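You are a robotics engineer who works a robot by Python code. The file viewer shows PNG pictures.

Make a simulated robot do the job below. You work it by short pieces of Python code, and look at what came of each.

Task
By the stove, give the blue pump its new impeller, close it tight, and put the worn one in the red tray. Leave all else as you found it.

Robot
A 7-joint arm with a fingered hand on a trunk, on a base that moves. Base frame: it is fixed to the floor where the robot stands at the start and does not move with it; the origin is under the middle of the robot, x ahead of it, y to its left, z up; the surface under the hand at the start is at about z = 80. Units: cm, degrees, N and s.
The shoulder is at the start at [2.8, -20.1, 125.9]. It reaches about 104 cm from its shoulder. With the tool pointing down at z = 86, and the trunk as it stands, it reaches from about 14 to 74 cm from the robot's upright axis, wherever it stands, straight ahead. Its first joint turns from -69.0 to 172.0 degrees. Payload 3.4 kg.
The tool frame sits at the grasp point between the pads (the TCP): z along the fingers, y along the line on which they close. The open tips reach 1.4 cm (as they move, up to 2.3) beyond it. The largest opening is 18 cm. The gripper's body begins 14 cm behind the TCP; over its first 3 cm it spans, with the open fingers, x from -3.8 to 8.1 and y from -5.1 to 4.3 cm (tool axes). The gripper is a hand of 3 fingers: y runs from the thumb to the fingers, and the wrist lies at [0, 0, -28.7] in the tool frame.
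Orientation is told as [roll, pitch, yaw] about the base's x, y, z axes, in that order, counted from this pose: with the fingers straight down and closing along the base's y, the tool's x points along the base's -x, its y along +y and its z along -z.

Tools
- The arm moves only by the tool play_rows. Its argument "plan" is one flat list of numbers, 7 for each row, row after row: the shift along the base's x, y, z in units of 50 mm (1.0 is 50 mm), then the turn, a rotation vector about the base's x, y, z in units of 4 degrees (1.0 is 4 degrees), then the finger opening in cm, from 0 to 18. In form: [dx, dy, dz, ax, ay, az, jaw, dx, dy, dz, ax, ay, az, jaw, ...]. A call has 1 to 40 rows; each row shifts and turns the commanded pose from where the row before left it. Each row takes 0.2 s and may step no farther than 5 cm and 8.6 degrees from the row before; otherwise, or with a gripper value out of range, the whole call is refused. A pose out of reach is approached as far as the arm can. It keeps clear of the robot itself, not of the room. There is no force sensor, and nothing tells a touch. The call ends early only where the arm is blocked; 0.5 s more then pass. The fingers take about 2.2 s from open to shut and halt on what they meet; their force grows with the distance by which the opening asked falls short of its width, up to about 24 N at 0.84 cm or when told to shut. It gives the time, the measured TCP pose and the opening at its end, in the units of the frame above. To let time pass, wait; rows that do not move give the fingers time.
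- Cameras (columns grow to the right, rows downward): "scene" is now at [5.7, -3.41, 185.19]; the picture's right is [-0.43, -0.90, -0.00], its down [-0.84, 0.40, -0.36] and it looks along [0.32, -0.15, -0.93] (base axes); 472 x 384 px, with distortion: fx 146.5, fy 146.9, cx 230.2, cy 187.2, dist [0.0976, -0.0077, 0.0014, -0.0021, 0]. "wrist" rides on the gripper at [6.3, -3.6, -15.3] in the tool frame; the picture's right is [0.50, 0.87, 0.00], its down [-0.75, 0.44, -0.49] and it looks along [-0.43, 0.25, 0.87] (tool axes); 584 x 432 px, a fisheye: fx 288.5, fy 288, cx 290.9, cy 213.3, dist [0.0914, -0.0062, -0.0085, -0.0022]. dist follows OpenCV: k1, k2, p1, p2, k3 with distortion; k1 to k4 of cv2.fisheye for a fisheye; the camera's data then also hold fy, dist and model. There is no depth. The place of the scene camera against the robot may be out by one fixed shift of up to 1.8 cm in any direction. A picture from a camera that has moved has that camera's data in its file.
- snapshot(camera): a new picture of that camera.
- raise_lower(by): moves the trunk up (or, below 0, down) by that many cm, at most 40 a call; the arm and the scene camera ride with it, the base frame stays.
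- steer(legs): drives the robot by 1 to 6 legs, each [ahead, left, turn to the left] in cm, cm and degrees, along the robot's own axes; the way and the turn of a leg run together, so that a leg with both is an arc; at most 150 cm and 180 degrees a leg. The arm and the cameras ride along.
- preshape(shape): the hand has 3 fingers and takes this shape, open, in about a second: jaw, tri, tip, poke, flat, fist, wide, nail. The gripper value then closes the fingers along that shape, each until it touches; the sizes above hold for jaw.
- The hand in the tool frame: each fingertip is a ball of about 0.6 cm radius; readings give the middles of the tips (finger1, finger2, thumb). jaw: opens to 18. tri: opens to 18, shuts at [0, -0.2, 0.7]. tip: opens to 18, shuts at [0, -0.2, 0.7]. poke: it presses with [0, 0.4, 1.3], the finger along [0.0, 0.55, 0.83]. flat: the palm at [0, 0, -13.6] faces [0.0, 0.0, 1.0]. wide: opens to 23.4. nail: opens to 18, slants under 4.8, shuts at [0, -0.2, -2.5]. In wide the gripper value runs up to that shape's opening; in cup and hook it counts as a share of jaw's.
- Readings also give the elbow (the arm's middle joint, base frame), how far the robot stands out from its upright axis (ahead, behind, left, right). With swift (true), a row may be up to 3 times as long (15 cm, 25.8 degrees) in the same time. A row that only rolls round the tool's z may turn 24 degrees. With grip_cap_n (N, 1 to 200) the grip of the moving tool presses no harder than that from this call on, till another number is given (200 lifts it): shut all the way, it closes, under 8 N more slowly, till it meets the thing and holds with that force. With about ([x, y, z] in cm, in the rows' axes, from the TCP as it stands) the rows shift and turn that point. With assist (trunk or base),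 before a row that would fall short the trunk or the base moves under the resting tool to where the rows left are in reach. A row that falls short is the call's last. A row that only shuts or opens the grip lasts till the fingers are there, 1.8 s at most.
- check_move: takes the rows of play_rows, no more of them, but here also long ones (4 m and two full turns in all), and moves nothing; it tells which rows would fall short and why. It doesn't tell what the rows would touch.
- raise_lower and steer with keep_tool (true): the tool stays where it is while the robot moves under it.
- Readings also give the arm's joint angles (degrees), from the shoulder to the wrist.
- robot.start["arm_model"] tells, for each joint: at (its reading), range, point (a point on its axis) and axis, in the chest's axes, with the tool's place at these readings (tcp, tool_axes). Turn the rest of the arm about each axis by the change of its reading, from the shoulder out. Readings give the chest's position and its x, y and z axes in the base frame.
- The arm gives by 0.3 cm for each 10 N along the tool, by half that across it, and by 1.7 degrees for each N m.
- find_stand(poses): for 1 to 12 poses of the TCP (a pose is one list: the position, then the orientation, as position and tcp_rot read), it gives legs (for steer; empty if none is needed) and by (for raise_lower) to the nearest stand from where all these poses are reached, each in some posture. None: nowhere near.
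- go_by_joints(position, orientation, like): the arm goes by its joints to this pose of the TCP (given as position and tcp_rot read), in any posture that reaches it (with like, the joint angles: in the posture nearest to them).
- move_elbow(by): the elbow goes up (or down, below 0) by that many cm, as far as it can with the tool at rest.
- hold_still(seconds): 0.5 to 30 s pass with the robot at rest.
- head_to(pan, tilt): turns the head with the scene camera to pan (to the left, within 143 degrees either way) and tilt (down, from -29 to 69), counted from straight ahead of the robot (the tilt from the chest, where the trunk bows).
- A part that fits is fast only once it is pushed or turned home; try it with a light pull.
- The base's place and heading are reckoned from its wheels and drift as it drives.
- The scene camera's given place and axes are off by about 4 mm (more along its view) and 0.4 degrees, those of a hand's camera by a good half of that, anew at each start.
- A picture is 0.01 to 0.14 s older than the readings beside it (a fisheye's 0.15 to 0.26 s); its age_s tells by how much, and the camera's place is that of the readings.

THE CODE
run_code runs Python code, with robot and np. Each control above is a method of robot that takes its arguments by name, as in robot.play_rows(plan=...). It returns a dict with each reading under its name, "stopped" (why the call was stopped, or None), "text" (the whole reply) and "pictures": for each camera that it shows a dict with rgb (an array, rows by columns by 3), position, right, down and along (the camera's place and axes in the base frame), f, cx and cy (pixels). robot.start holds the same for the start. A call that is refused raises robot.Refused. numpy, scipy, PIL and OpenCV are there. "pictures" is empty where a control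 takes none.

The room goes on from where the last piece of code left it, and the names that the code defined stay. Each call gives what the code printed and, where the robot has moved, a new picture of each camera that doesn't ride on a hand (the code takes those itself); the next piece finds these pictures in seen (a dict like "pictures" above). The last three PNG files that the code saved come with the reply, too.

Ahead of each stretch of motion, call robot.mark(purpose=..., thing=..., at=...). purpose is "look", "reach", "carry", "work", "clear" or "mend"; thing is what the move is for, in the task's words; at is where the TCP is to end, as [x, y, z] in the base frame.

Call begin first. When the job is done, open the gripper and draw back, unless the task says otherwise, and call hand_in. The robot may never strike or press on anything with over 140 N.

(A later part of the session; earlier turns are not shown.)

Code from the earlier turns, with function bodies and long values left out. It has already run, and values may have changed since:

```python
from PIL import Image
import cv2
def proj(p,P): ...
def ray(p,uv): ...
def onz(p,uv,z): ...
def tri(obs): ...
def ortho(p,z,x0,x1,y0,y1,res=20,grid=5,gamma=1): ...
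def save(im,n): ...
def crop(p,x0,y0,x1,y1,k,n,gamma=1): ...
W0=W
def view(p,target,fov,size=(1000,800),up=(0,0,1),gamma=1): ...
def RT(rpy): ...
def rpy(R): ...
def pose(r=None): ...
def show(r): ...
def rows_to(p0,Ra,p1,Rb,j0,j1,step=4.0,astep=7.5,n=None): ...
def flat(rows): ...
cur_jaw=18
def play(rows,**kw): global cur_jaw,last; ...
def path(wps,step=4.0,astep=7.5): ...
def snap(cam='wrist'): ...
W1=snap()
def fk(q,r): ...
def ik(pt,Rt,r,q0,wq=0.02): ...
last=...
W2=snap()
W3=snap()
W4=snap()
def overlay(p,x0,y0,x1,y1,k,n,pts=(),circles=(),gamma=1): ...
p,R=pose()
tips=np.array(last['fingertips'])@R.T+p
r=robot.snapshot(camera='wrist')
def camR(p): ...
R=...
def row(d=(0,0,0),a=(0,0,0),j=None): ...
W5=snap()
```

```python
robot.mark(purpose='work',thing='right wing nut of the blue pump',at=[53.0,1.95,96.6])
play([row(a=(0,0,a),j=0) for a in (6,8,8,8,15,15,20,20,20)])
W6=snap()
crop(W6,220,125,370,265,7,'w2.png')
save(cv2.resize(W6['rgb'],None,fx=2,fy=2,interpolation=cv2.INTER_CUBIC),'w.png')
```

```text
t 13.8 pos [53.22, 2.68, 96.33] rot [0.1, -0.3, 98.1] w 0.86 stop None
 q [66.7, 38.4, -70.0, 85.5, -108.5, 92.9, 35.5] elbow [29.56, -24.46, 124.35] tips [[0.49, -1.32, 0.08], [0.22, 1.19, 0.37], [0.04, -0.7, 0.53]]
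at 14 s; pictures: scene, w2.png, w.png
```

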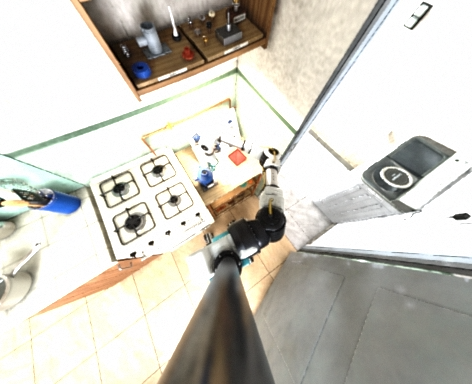

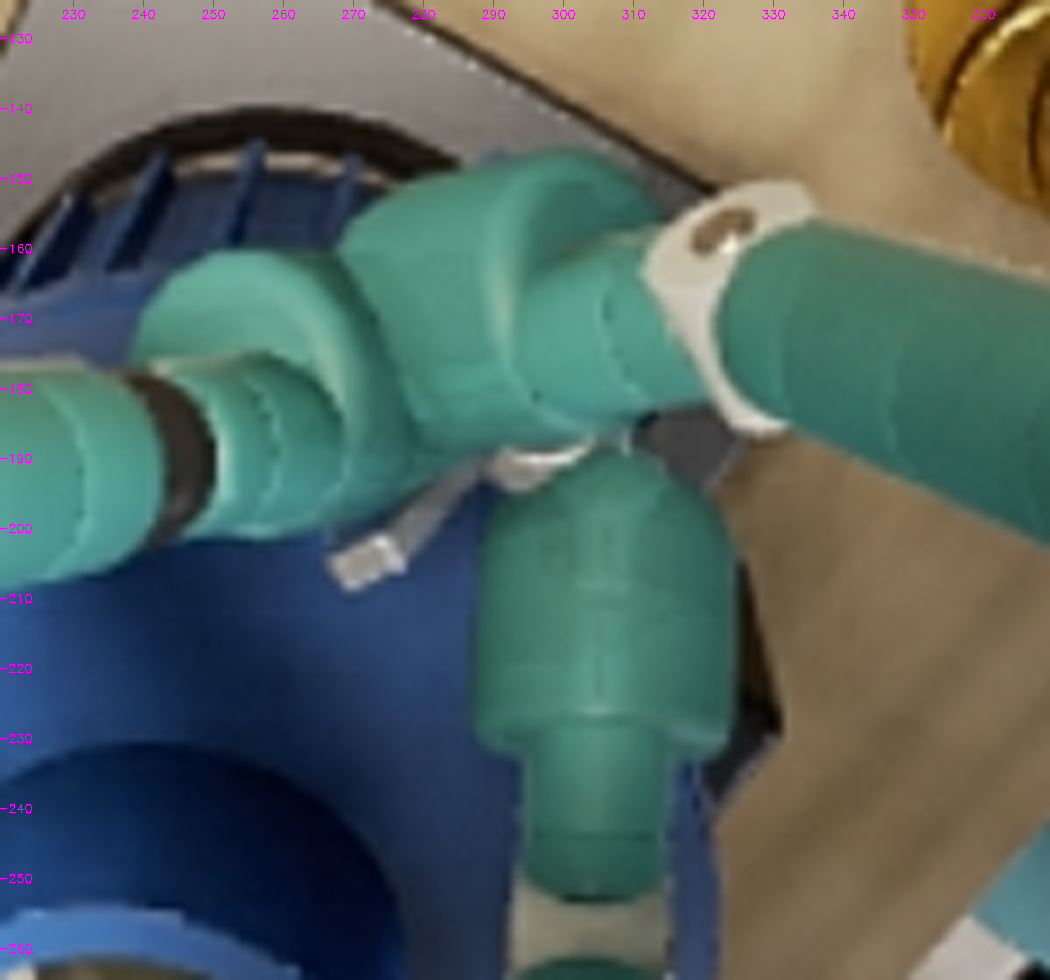

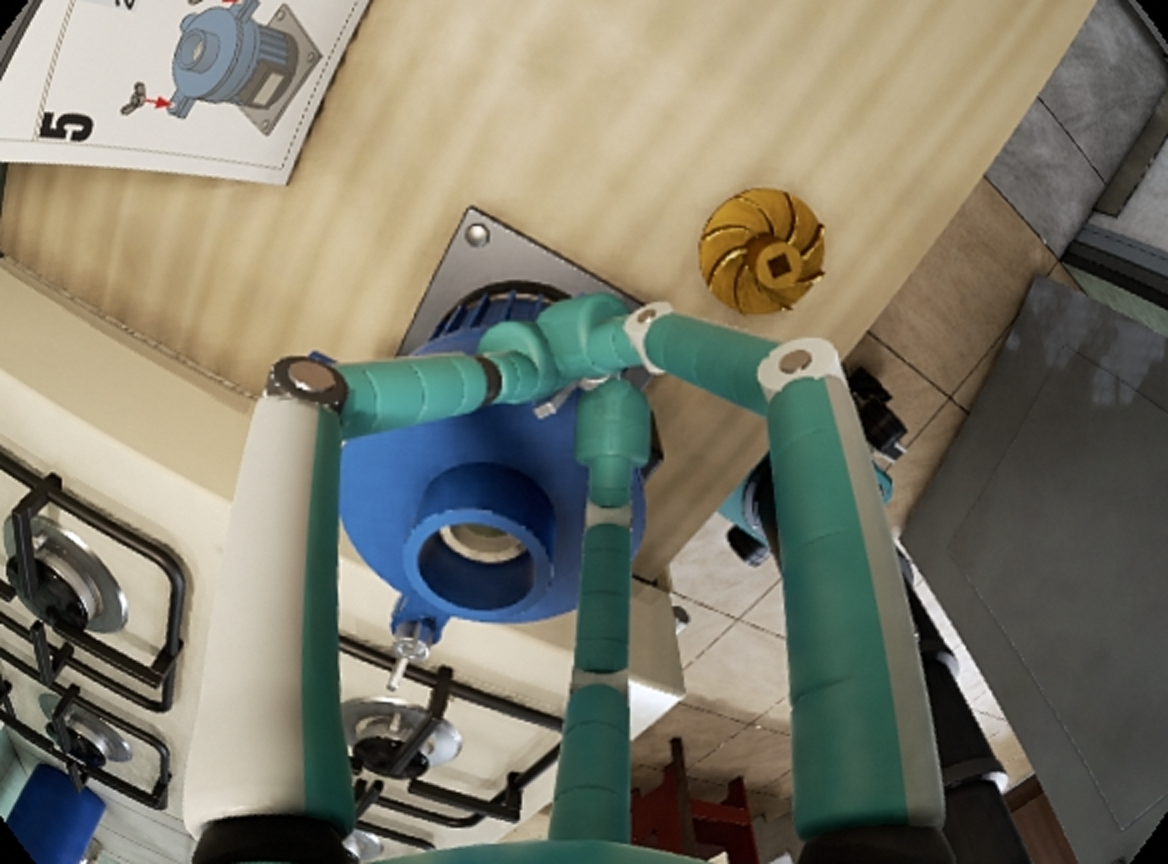

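```python
robot.mark(purpose='mend',thing='right wing nut of the blue pump',at=[53.0,1.95,96.6])
play([row(j=3.6)])
W7=snap()
crop(W7,220,125,370,265,7,'w2.png')
print(last['text'])
```

```text
t 15.5 pos [53.14, 1.91, 96.23] rot [0.3, -0.1, 97.6] w 3.69 stop None
 q [66.7, 38.7, -70.0, 85.5, -108.6, 93.3, 35.6] elbow [29.53, -24.99, 124.28] tips [[2.15, 1.31, 0.68], [-2.09, 1.27, 0.72], [0.04, -2.54, 0.68]]
t: 15.5
position: [53.14, 1.91, 96.23]
tcp_rot: [0.3, -0.1, 97.6]
gripper_width: 3.69
shape: jaw
fingertips: [[2.15, 1.31, 0.68], [-2.09, 1.27, 0.72], [0.04, -2.54, 0.68]]
joint angles: [66.7, 38.7, -70.0, 85.5, -108.6, 93.3, 35.6]
elbow: [29.53, -24.99, 124.28]
joints allow a turn about the tool's z of: [140.0, -210.0]
trunk travel left (down, up): [-46.7, 7.6]
robot x, y, heading: [-2.75, 17.08, -0.0]
stands out: [65.1, 27.4, 26.3, 50.6]
chest position: [-1.98, 16.52, 136.1]
chest axes: [[1.0, 0.0026, -0.0062], [-0.0025, 1.0, 0.0042], [0.0062, -0.0042, 1.0]]
head pan, tilt: [-25.5, 68.8]
at 16 s; pictures: scene, w2.png
```

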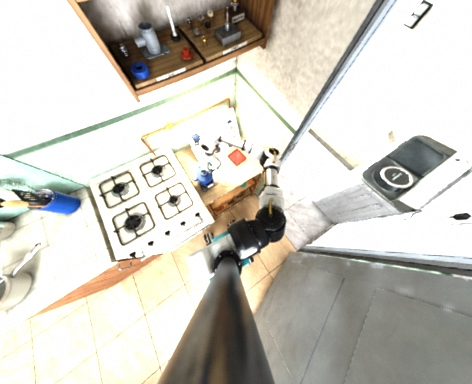

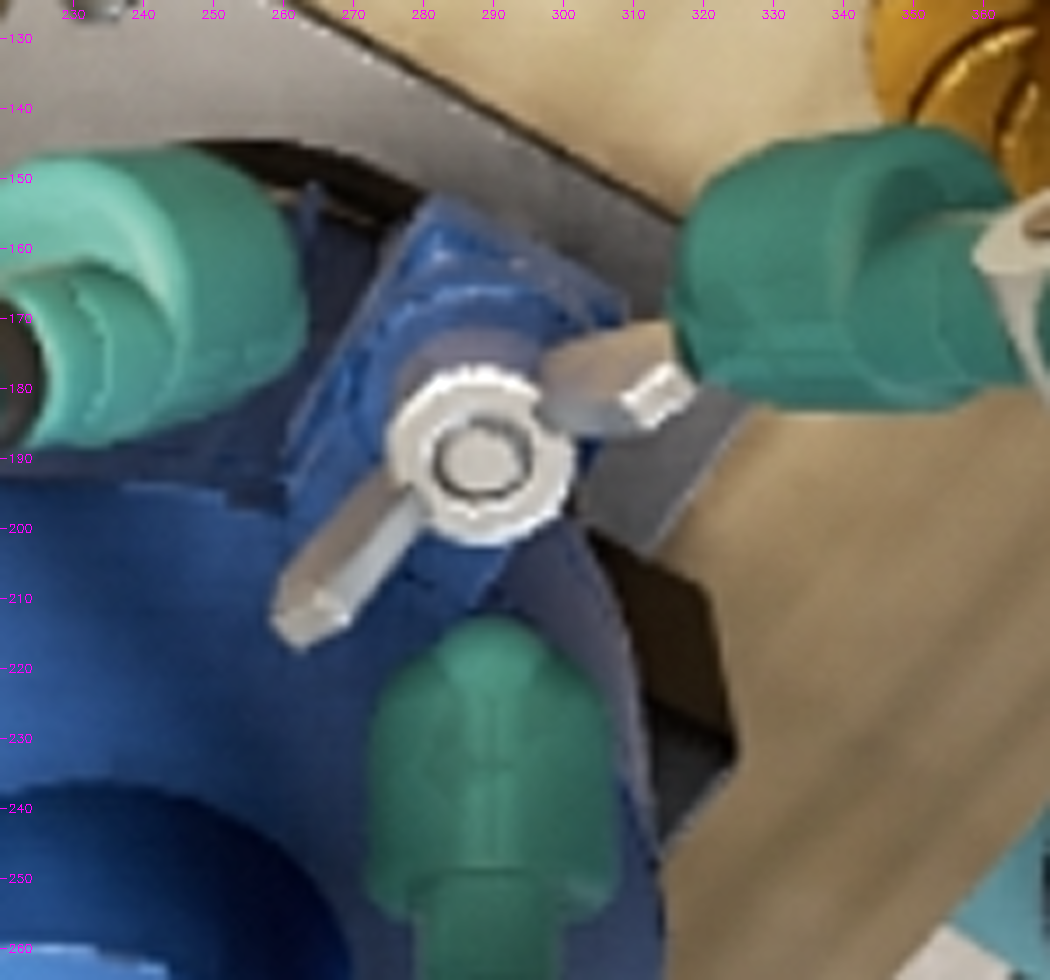

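```python
def wingdir(p,a,b,z):
    A,B=onz(p,[a,b],z); d=B-A; return np.degrees(np.arctan2(d[1],d[0]))%180,np.linalg.norm(d),(A+B)/2
print(wingdir(W4,(258.8,193.2),(317.8,193.4),97.1),wingdir(W7,(313.5,181),(264,212),97.1))
robot.mark(purpose='work',thing='right wing nut of the blue pump',at=[53.05,1.95,96.5])
play([row(a=(0,0,16.5),j=3.6),row(a=(0,0,16.5),j=3.2),row(j=0)]+[row(a=(0,0,a),j=0) for a in (10,16,20,22,22,22,22,18)],grip_cap_n=6)
W8=snap()
crop(W8,220,125,370,265,7,'w2.png')
print(last['text'])
```

```text
(np.float64(97.03157284341059), np.float64(3.435920766887644), array([52.88726576,  1.92371146, 97.1       ])) (np.float64(72.53116852965562), np.float64(3.395619362851208), array([53.27145124,  2.03768697, 97.1       ]))
t 19.5 pos [53.16, 1.94, 96.26] rot [-0.1, -0.1, -77.5] w 1.3 stop None
 q [74.6, 39.7, -82.2, 85.2, -102.0, 86.9, -147.3] elbow [30.18, -25.12, 127.94] tips [[1.25, 0.51, 0.76], [-1.09, 0.6, 0.71], [-0.03, -1.26, 0.76]]
t: 19.5
position: [53.16, 1.94, 96.26]
tcp_rot: [-0.1, -0.1, -77.5]
gripper_width: 1.3
shape: jaw
fingertips: [[1.25, 0.51, 0.76], [-1.09, 0.6, 0.71], [-0.03, -1.26, 0.76]]
joint angles: [74.6, 39.7, -82.2, 85.2, -102.0, 86.9, -147.3]
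elbow: [30.18, -25.12, 127.94]
joints allow a turn about the tool's z of: [330.0, -20.0]
trunk travel left (down, up): [-46.7, 7.6]
robot x, y, heading: [-2.75, 17.07, -0.0]
stands out: [65.2, 27.4, 26.3, 50.5]
chest position: [-2.02, 16.5, 136.1]
chest axes: [[1.0, 0.0025, -0.0059], [-0.0025, 1.0, 0.0043], [0.0059, -0.0043, 1.0]]
head pan, tilt: [-25.5, 68.8]
at 20 s; pictures: scene, w2.png
```

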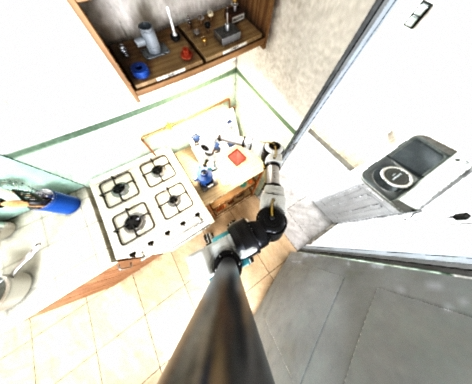

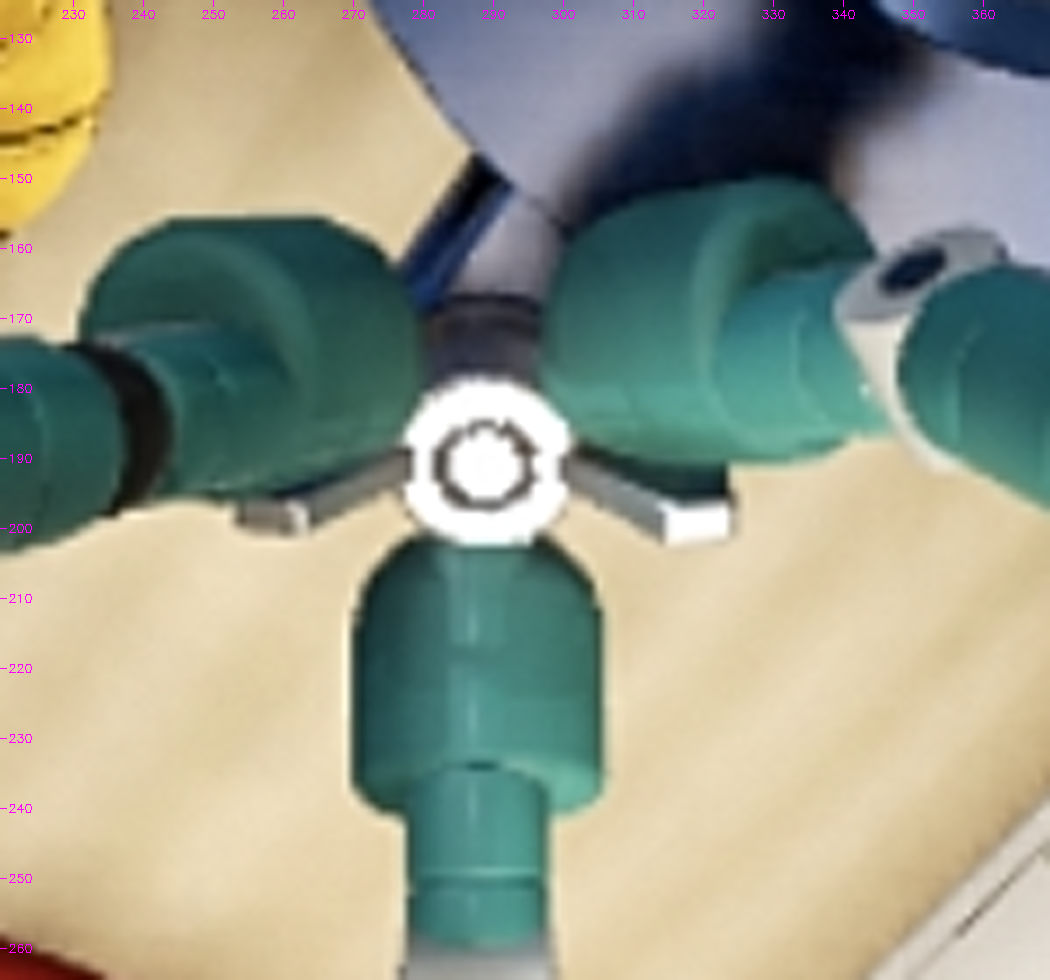

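```python
def spin(total,j,amax=23.5):
    s=np.sign(total);T=abs(total)
    n=int(np.ceil(T/amax+0.8))
    w=np.ones(n);w[0]=0.6;w[-1]=0.6
    if n<3: w=np.ones(n)
    a=w/w.sum()*T
    return [row(a=(0,0,s*x),j=j) for x in a]
robot.mark(purpose='work',thing='right wing nut of the blue pump',at=[53.1,1.95,96.4])
play([row(j=4.8)]+spin(-300,4.8))
W9=snap(); crop(W9,220,125,370,265,7,'w1.png')
```

```text
t 24.3 pos [53.12, 1.86, 96.25] rot [0.3, 0.2, -17.8] w 4.65 stop None
 q [59.6, 36.6, -58.7, 86.1, -115.2, 99.2, 148.5] elbow [28.49, -23.55, 121.24] tips [[2.63, 1.56, 0.7], [-2.53, 1.5, 0.81], [-0.01, -3.04, 0.73]]
at 24 s; pictures: scene, w1.png
```

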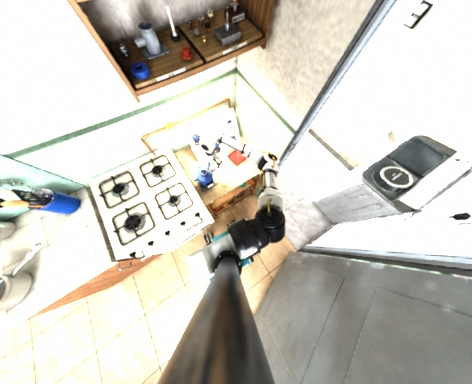

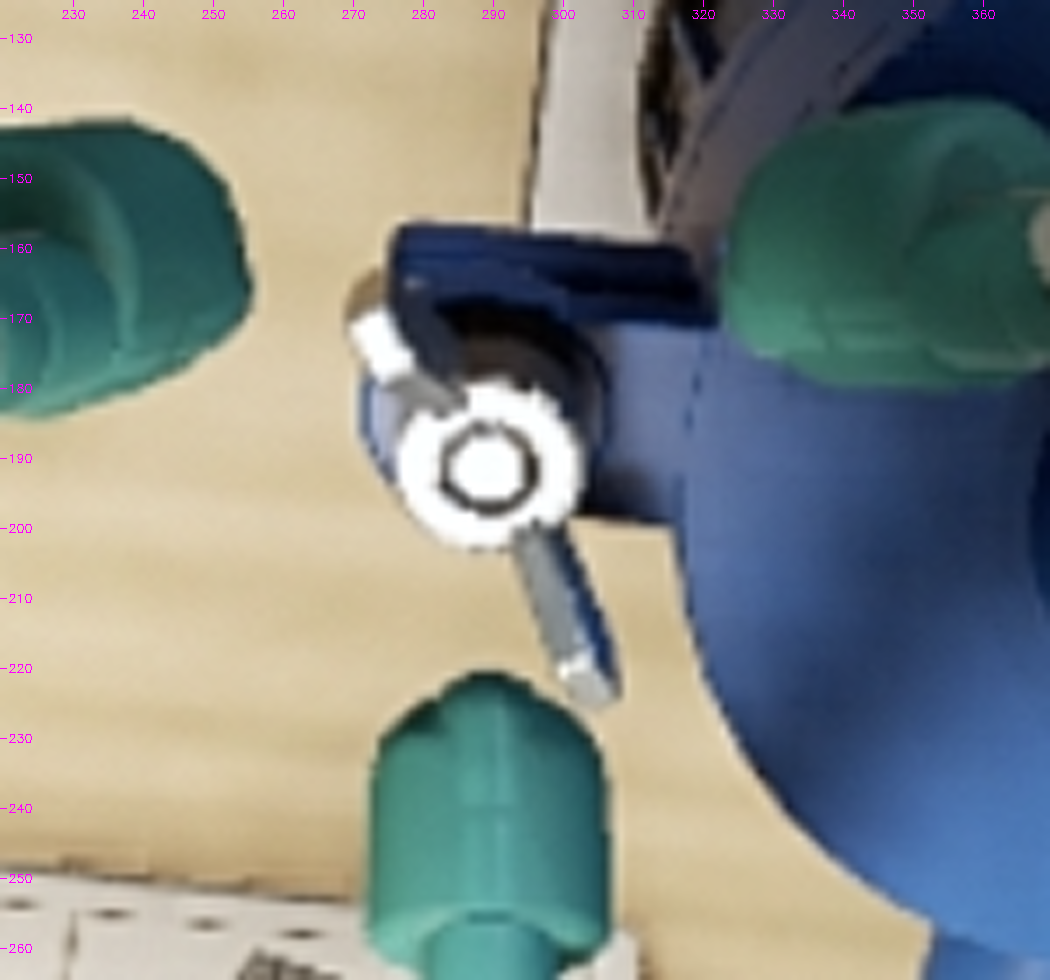

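```python
play([row((0,0,0.15),j=4.0),row(j=0)]+spin(300,0),grip_cap_n=6)
W10=snap(); crop(W10,220,125,370,265,7,'w1.png')
```

```text
t 29.0 pos [53.04, 1.75, 96.52] rot [-0.3, 0.0, -77.5] w 1.28 stop None
 q [74.7, 39.9, -82.1, 85.2, -101.7, 87.2, -147.4] elbow [30.18, -24.76, 128.11] tips [[1.16, 0.6, 0.69], [-1.08, 0.71, 0.7], [0.0, -1.23, 0.69]]
at 29 s; pictures: scene, w1.png
```

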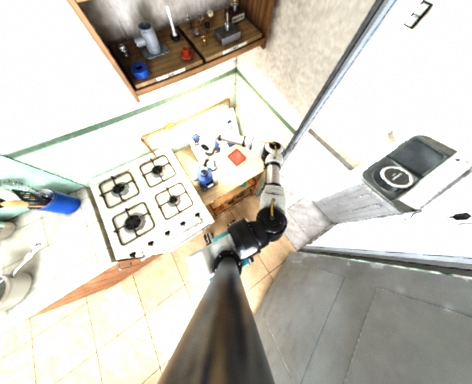

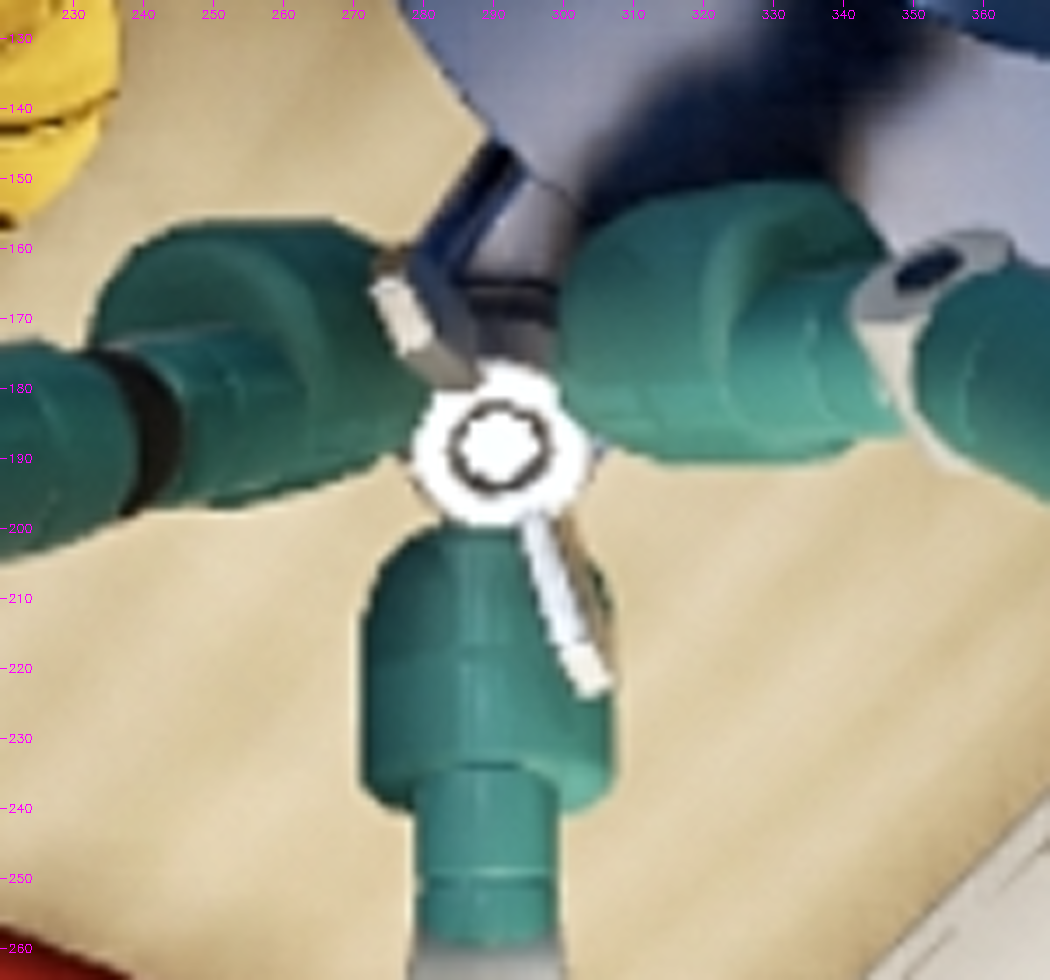

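```python
def montage(items,k,n,half=36,cols=3):
    ims=[]
    for p,(u,v) in items:
        crop(p,u-half,v-half,u+half,v+half,k,'/tmp/_t.png'); ims.append(np.array(Image.open('/tmp/_t.png')))
    while len(ims)%cols: ims.append(0*ims[0])
    save(np.vstack([np.hstack(ims[i:i+cols]) for i in range(0,len(ims),cols)]),n)
montage([(W5,(288,190)),(W7,(288,190)),(W8,(288,190)),(W9,(288,190)),(W10,(288,190)),(W4,(288,190))],10,'w1.png',half=24)
```

```text
at 29 s; pictures: _t.png, w1.png
```

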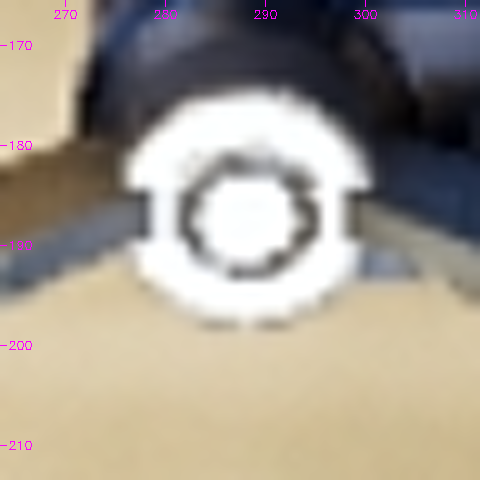

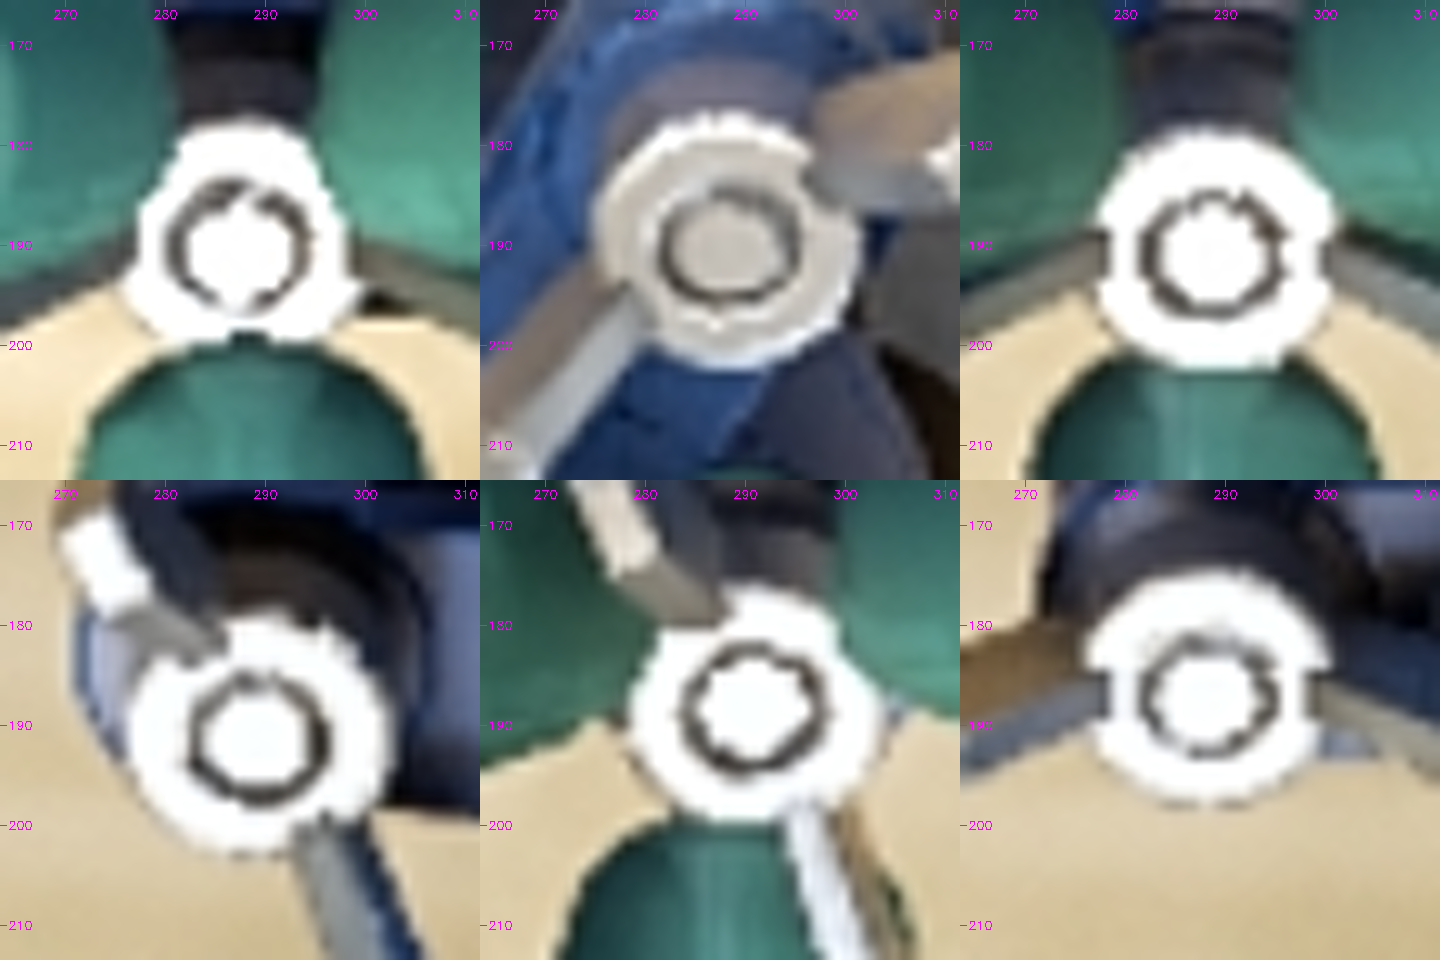

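```python
def montage(items,k,n,half=36,cols=3):
    ims=[]
    for p,(u,v) in items:
        crop(p,u-half,v-half,u+half,v+half,k,'/tmp/_t.bmp'); ims.append(np.array(Image.open('/tmp/_t.bmp')))
    while len(ims)%cols: ims.append(0*ims[0])
    save(np.vstack([np.hstack(ims[i:i+cols]) for i in range(0,len(ims),cols)]),n)
play([row((0,0,0.25),j=0),row((0,0,0.25),j=0)])
W11=snap(); montage([(W10,(288,190)),(W11,(288,190))],8,'w1.png',half=45,cols=2)
```

```text
t 29.8 pos [53.08, 1.84, 96.56] rot [-0.4, 0.0, -77.7] w 1.27 stop None
 q [74.9, 39.8, -82.1, 85.3, -101.6, 87.5, -147.3] elbow [30.18, -24.76, 128.11] tips [[1.16, 0.6, 0.69], [-1.08, 0.71, 0.7], [0.0, -1.23, 0.69]]
at 30 s; pictures: scene, w1.png
```

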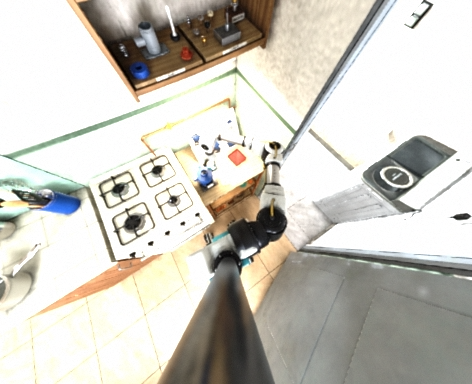

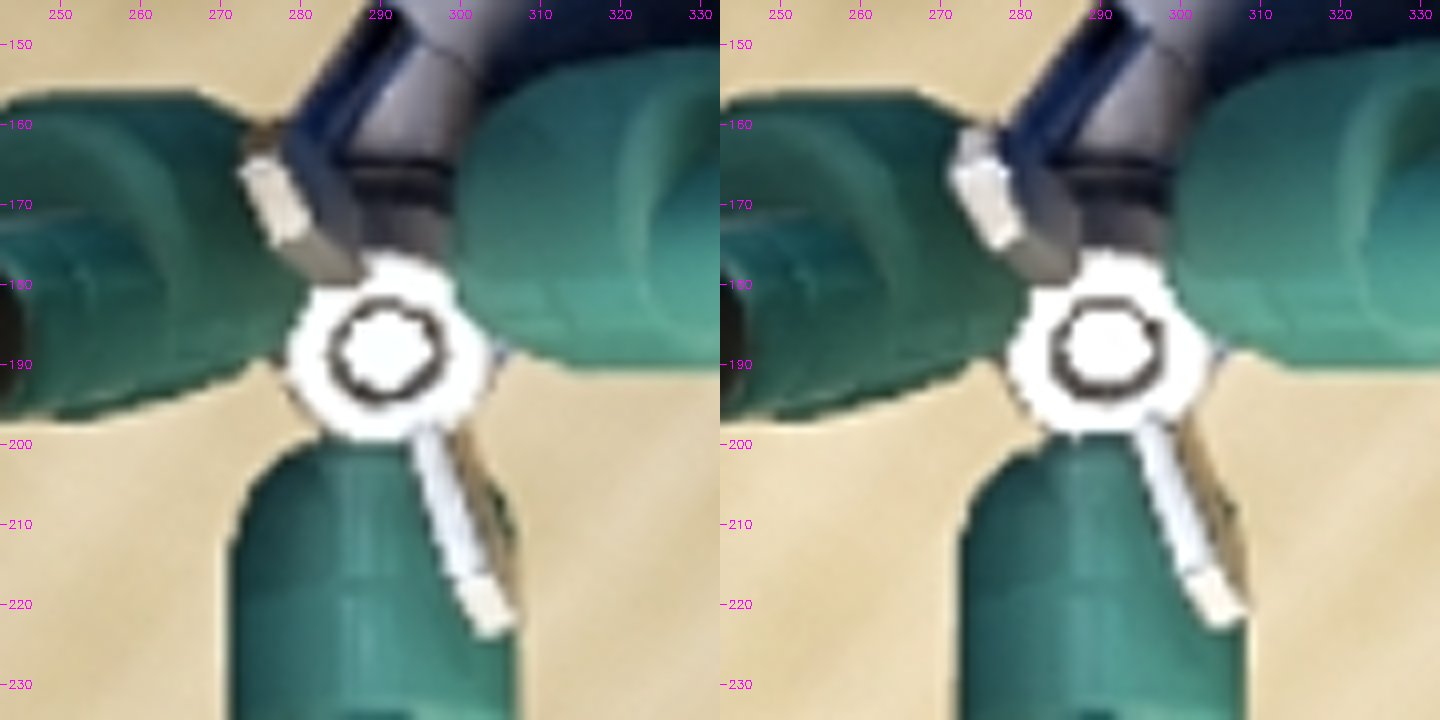

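```python
play([row((0,0,-0.45),j=2.0),row(j=4.8)]+spin(-300,4.8)+[row(j=0),row((0,0,0.35),j=0)]+spin(300,0),grip_cap_n=6)
W12=snap(); montage([(W11,(288,190)),(W12,(288,190))],8,'w1.png',half=45,cols=2)
```

```text
t 39.0 pos [53.23, 1.86, 96.91] rot [0.2, -0.1, -77.5] w 1.13 stop None
 q [75.1, 40.1, -82.3, 85.7, -101.7, 86.9, -147.3] elbow [30.21, -25.24, 128.17] tips [[1.1, 0.71, 0.81], [-1.06, 0.57, 0.71], [0.06, -1.22, 0.82]]
at 39 s; pictures: scene, w1.png
```

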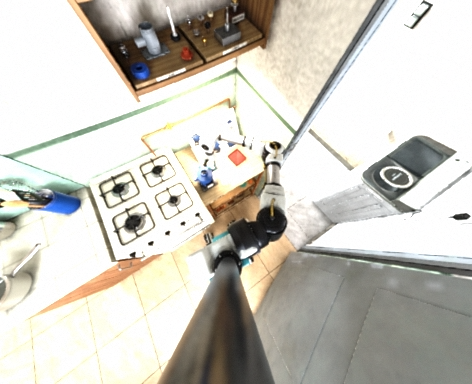

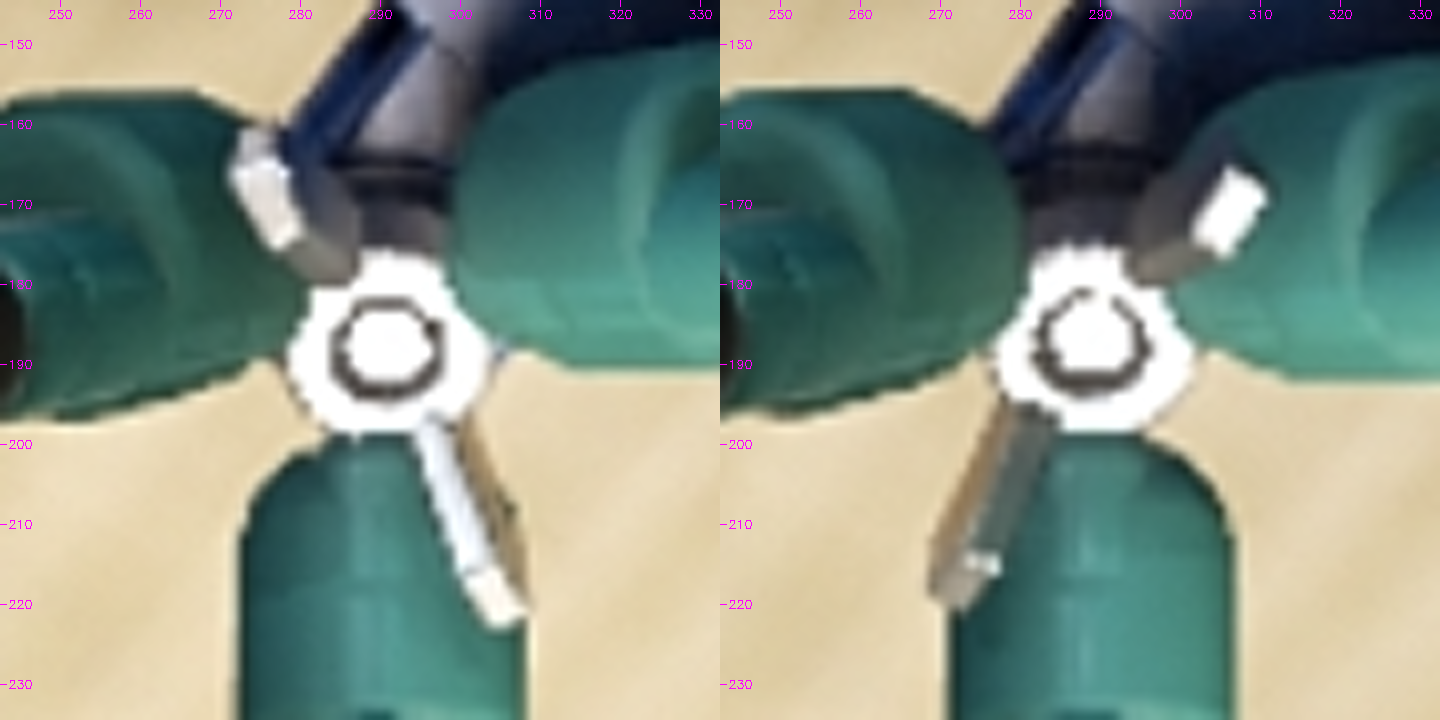

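```python
play([row((0,0,0.2),j=0),row((0,0,0.2),j=0)])
W13=snap(); montage([(W12,(288,190)),(W13,(288,190))],8,'w1.png',half=45,cols=2)
```

```text
t 39.8 pos [53.17, 1.82, 97.02] rot [0.1, -0.2, -77.6] w 1.02 stop None
 q [75.2, 40.1, -82.3, 85.7, -101.6, 87.1, -147.1] elbow [30.24, -25.33, 128.43] tips [[1.23, 0.63, 0.8], [-1.01, 0.62, 0.76], [0.01, -1.33, 0.81]]
at 40 s; pictures: scene, w1.png
```

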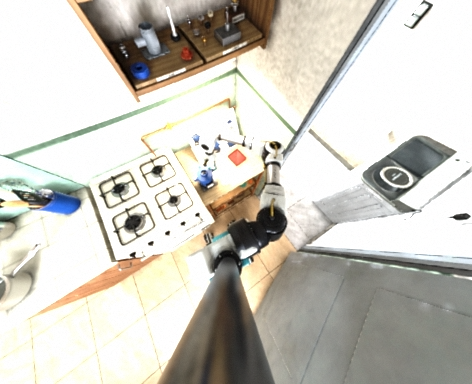

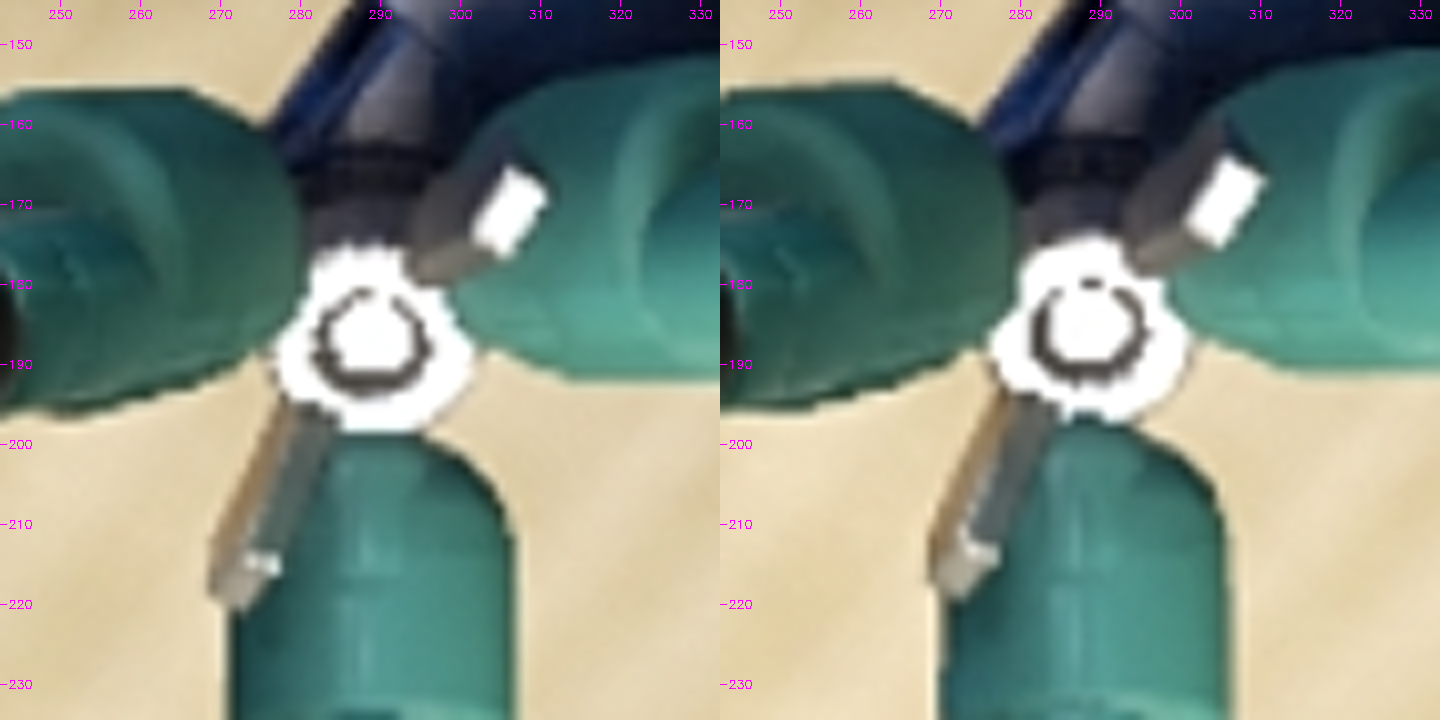

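```python
play([row((0,0,-0.65),j=2.0),row(j=4.8)]+spin(-300,4.8)+[row(j=0),row((0,0,0.4),j=0)]+spin(300,0),grip_cap_n=6)
W14=snap(); montage([(W13,(288,190)),(W14,(288,190))],8,'w1.png',half=45,cols=2)
```

```text
t 49.8 pos [52.97, 1.92, 96.93] rot [0.1, 0.2, -77.2] w 1.03 stop None
 q [74.8, 40.2, -82.0, 86.0, -101.7, 87.1, -147.4] elbow [30.1, -25.38, 128.06] tips [[1.11, 0.6, 0.74], [-1.2, 0.73, 0.73], [-0.03, -1.06, 0.78]]
at 50 s; pictures: scene, w1.png
```

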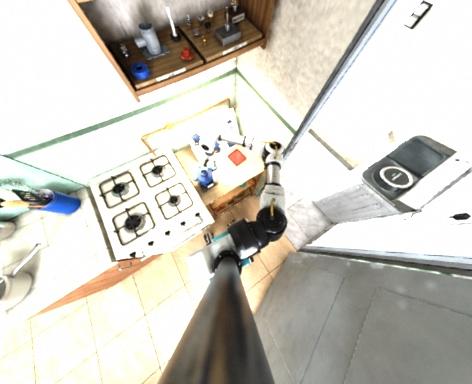

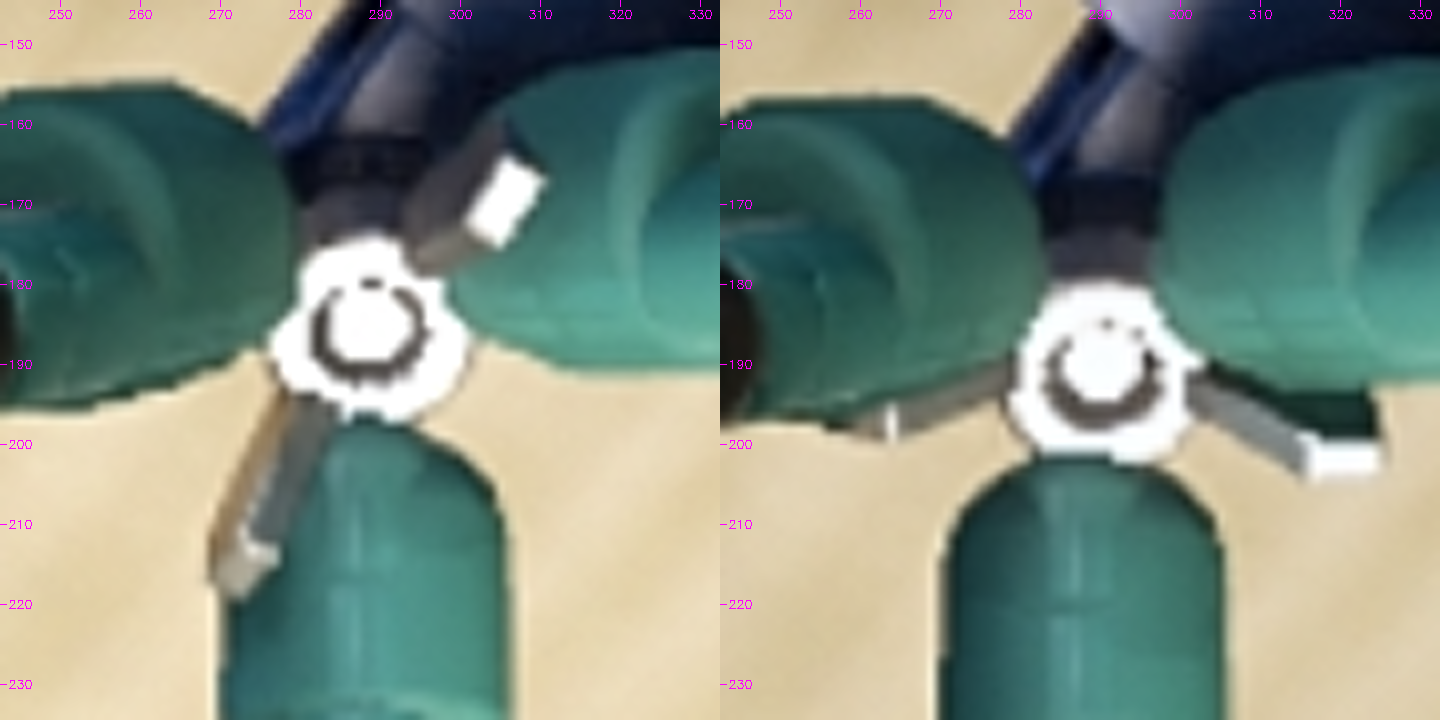

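```python
play([row((0,0,0.2),j=0),row((0,0,0.2),j=0)])
W15=snap(); montage([(W14,(288,190)),(W15,(288,190))],8,'w1.png',half=45,cols=2)
```

```text
t 50.4 pos [53.06, 2.06, 96.97] rot [0.0, 0.2, -77.2] w 1.02 stop None
 q [74.9, 40.2, -82.0, 86.0, -101.6, 87.3, -147.4] elbow [30.2, -25.4, 128.14] tips [[1.11, 0.6, 0.74], [-1.2, 0.73, 0.73], [-0.03, -1.06, 0.78]]
at 50 s; pictures: scene, w1.png
```

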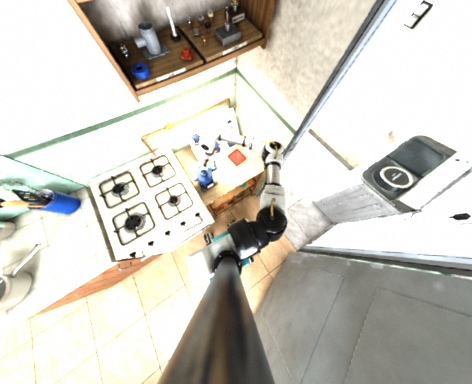

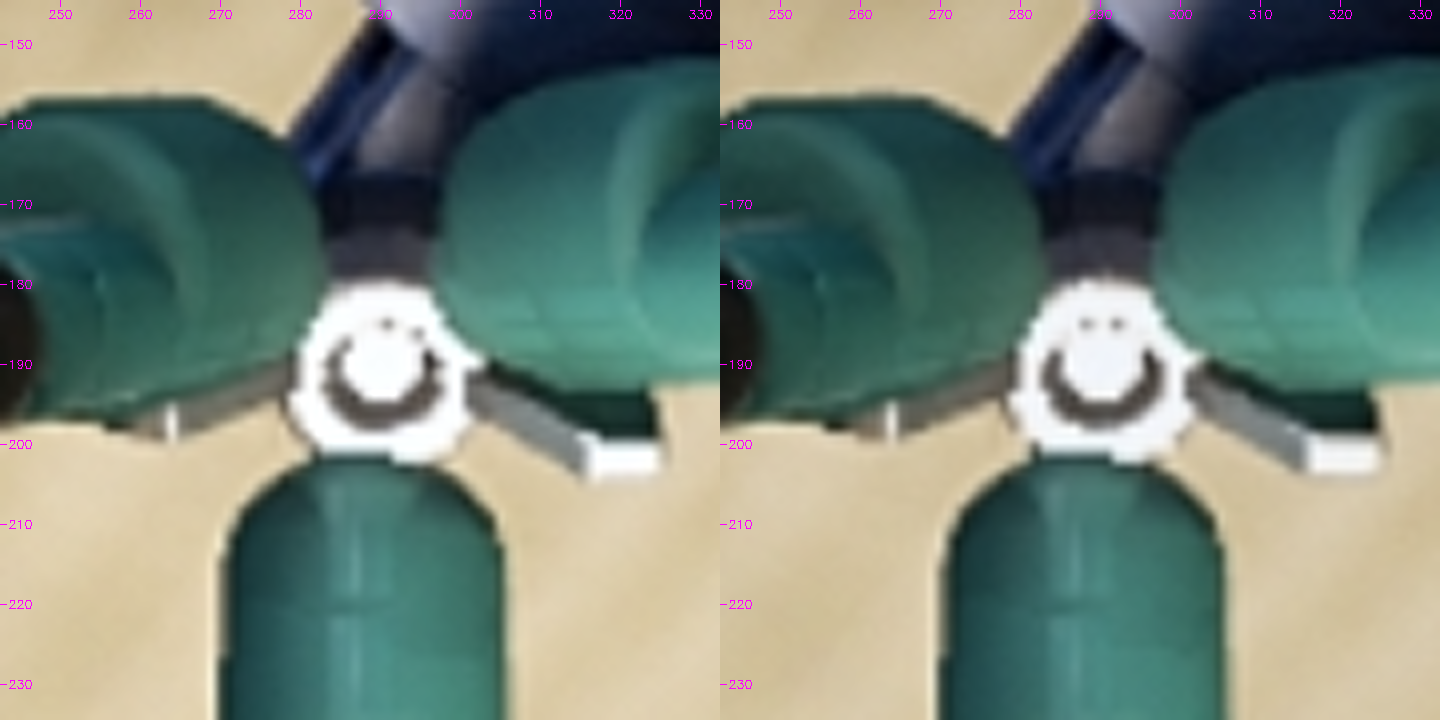

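```python
W15b=snap(); print(W15['position'],W15b['position'],W14['position']); montage([(W15,(288,190)),(W15b,(288,190))],8,'w1.png',half=45,cols=2)
```

```text
[ 47.92   7.31 112.28] [ 47.92   7.31 112.28] [ 47.82   7.3  112.24]
at 50 s; pictures: w1.png
```

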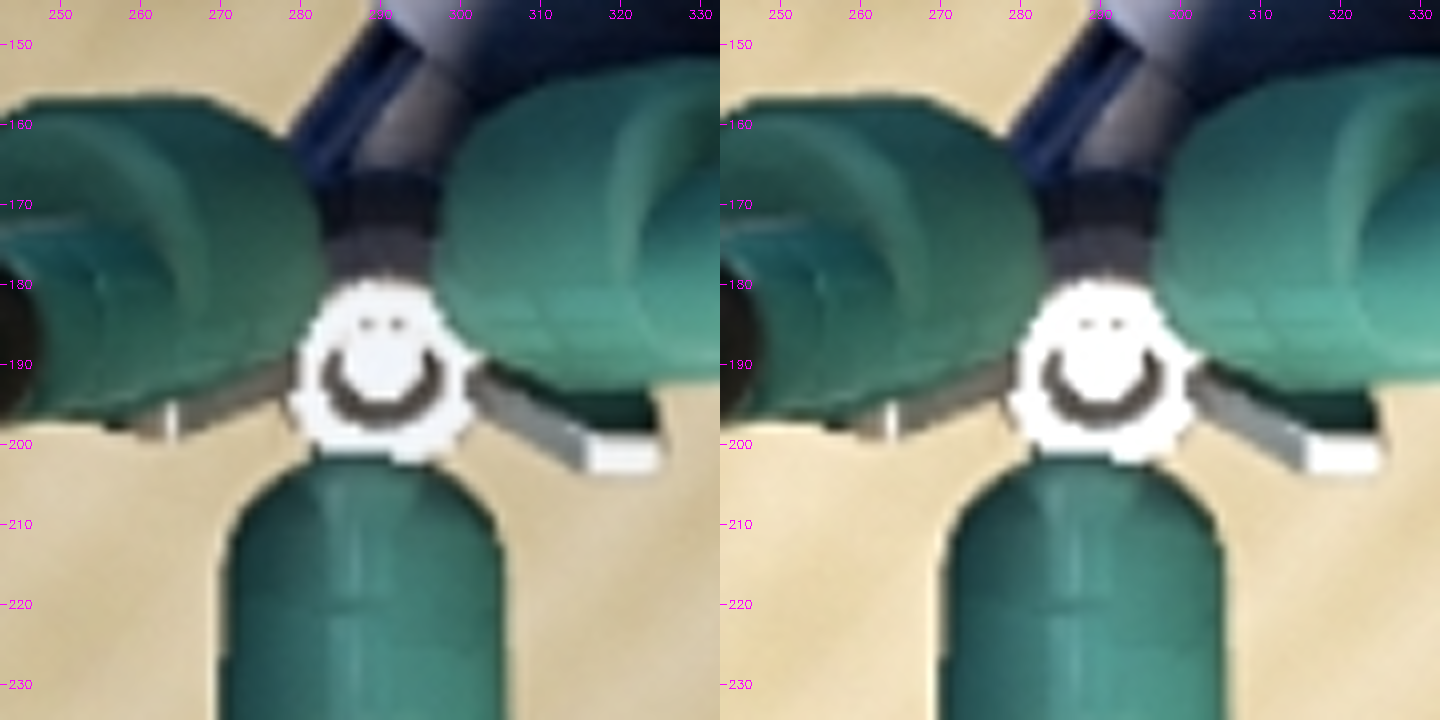

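```python
play([row((0,0,-0.7),j=2.0),row(j=4.8)]+spin(-300,4.8)+[row(j=0)]+spin(300,0)+[row((0,0,0.3),j=0),row((0,0,0.3),j=0)],grip_cap_n=6)
W16=snap(); montage([(W15,(288,190)),(W16,(288,190))],8,'w1.png',half=45,cols=2)
```

```text
t 60.0 pos [53.08, 1.87, 97.37] rot [-0.1, 0.1, -77.6] w 1.21 stop None
 q [75.6, 40.1, -82.1, 85.7, -101.1, 87.7, -147.2] elbow [30.15, -25.25, 128.67] tips [[1.23, 0.85, 0.71], [-1.0, 0.42, 0.74], [0.04, -1.22, 0.68]]
at 60 s; pictures: scene, w1.png
```

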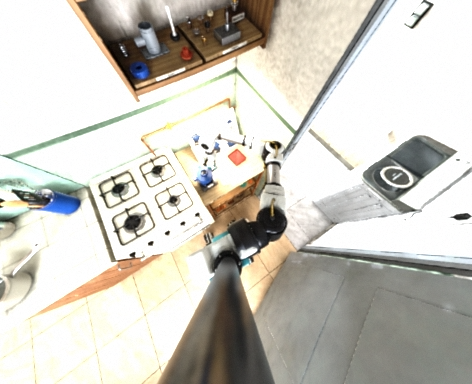

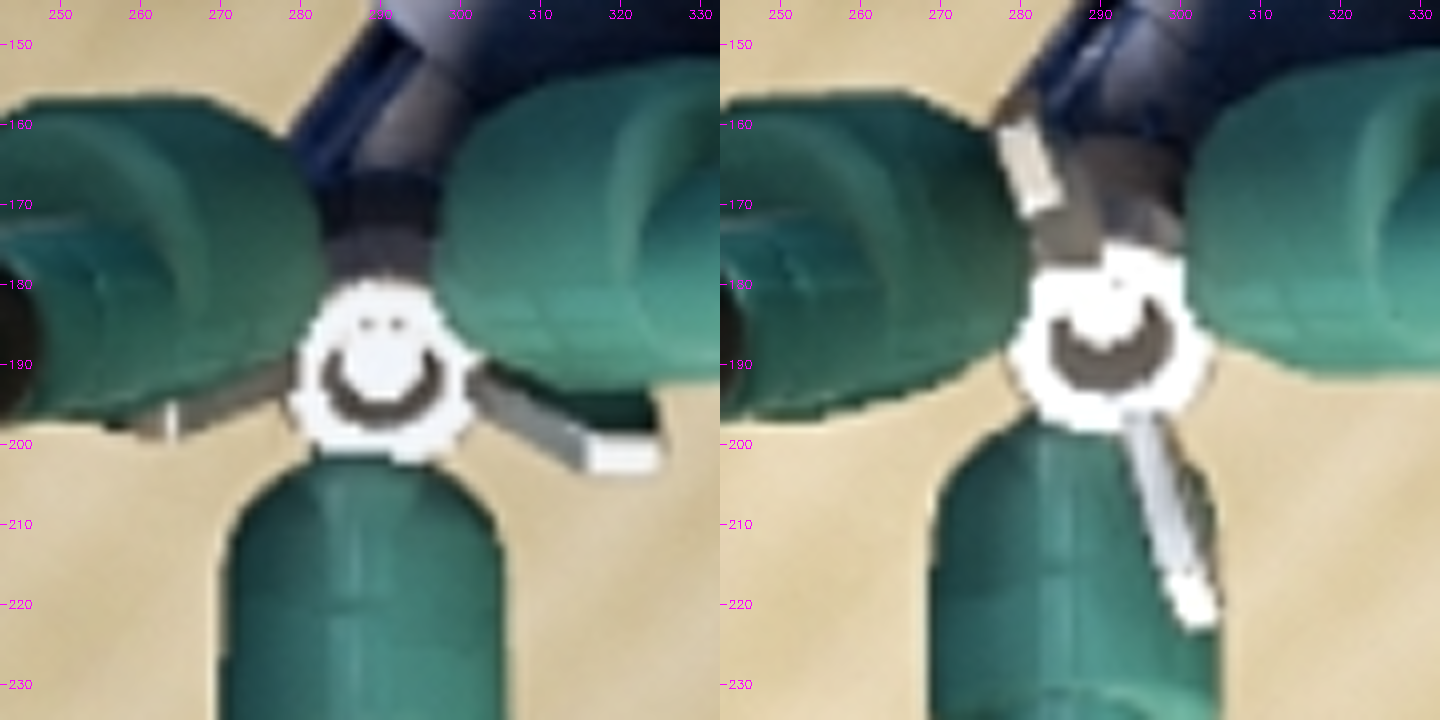

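```python
robot.mark(purpose='carry',thing='right wing nut',at=[53.1,1.9,100])
play([row((0,0,0.5),j=0),row((0,0,0.8),j=0),row((0,0,1.3),j=0)])
W17=snap(); montage([(W16,(288,190)),(W17,(288,180))],8,'w1.png',half=45,cols=2)
save(cv2.resize(W17['rgb'],None,fx=2,fy=2,interpolation=cv2.INTER_CUBIC),'w.png')
# table height by plane sweep between views
def feats(p,z,x0,x1,y0,y1,res=20):
    return cv2.cvtColor(ortho(p,z,x0,x1,y0,y1,res=res,grid=0),cv2.COLOR_RGB2GRAY)
ims=[ortho(p,80,36,76,-36,12,res=10,grid=5) for p in (W2,W3,W4,W7,W8,W17)]
save(np.vstack([np.hstack(ims[:3]),np.hstack(ims[3:])]),'w2.png')
```

```text
t 61.2 pos [53.29, 1.99, 99.96] rot [-0.1, 0.2, -77.7] w 1.44 stop None
 q [77.4, 40.2, -81.2, 86.2, -99.8, 89.8, -147.1] elbow [30.34, -25.22, 129.45] tips [[1.23, 0.85, 0.71], [-1.0, 0.42, 0.74], [0.01, -1.16, 0.65]]
at 61 s; pictures: scene, w1.png, w.png, w2.png
```

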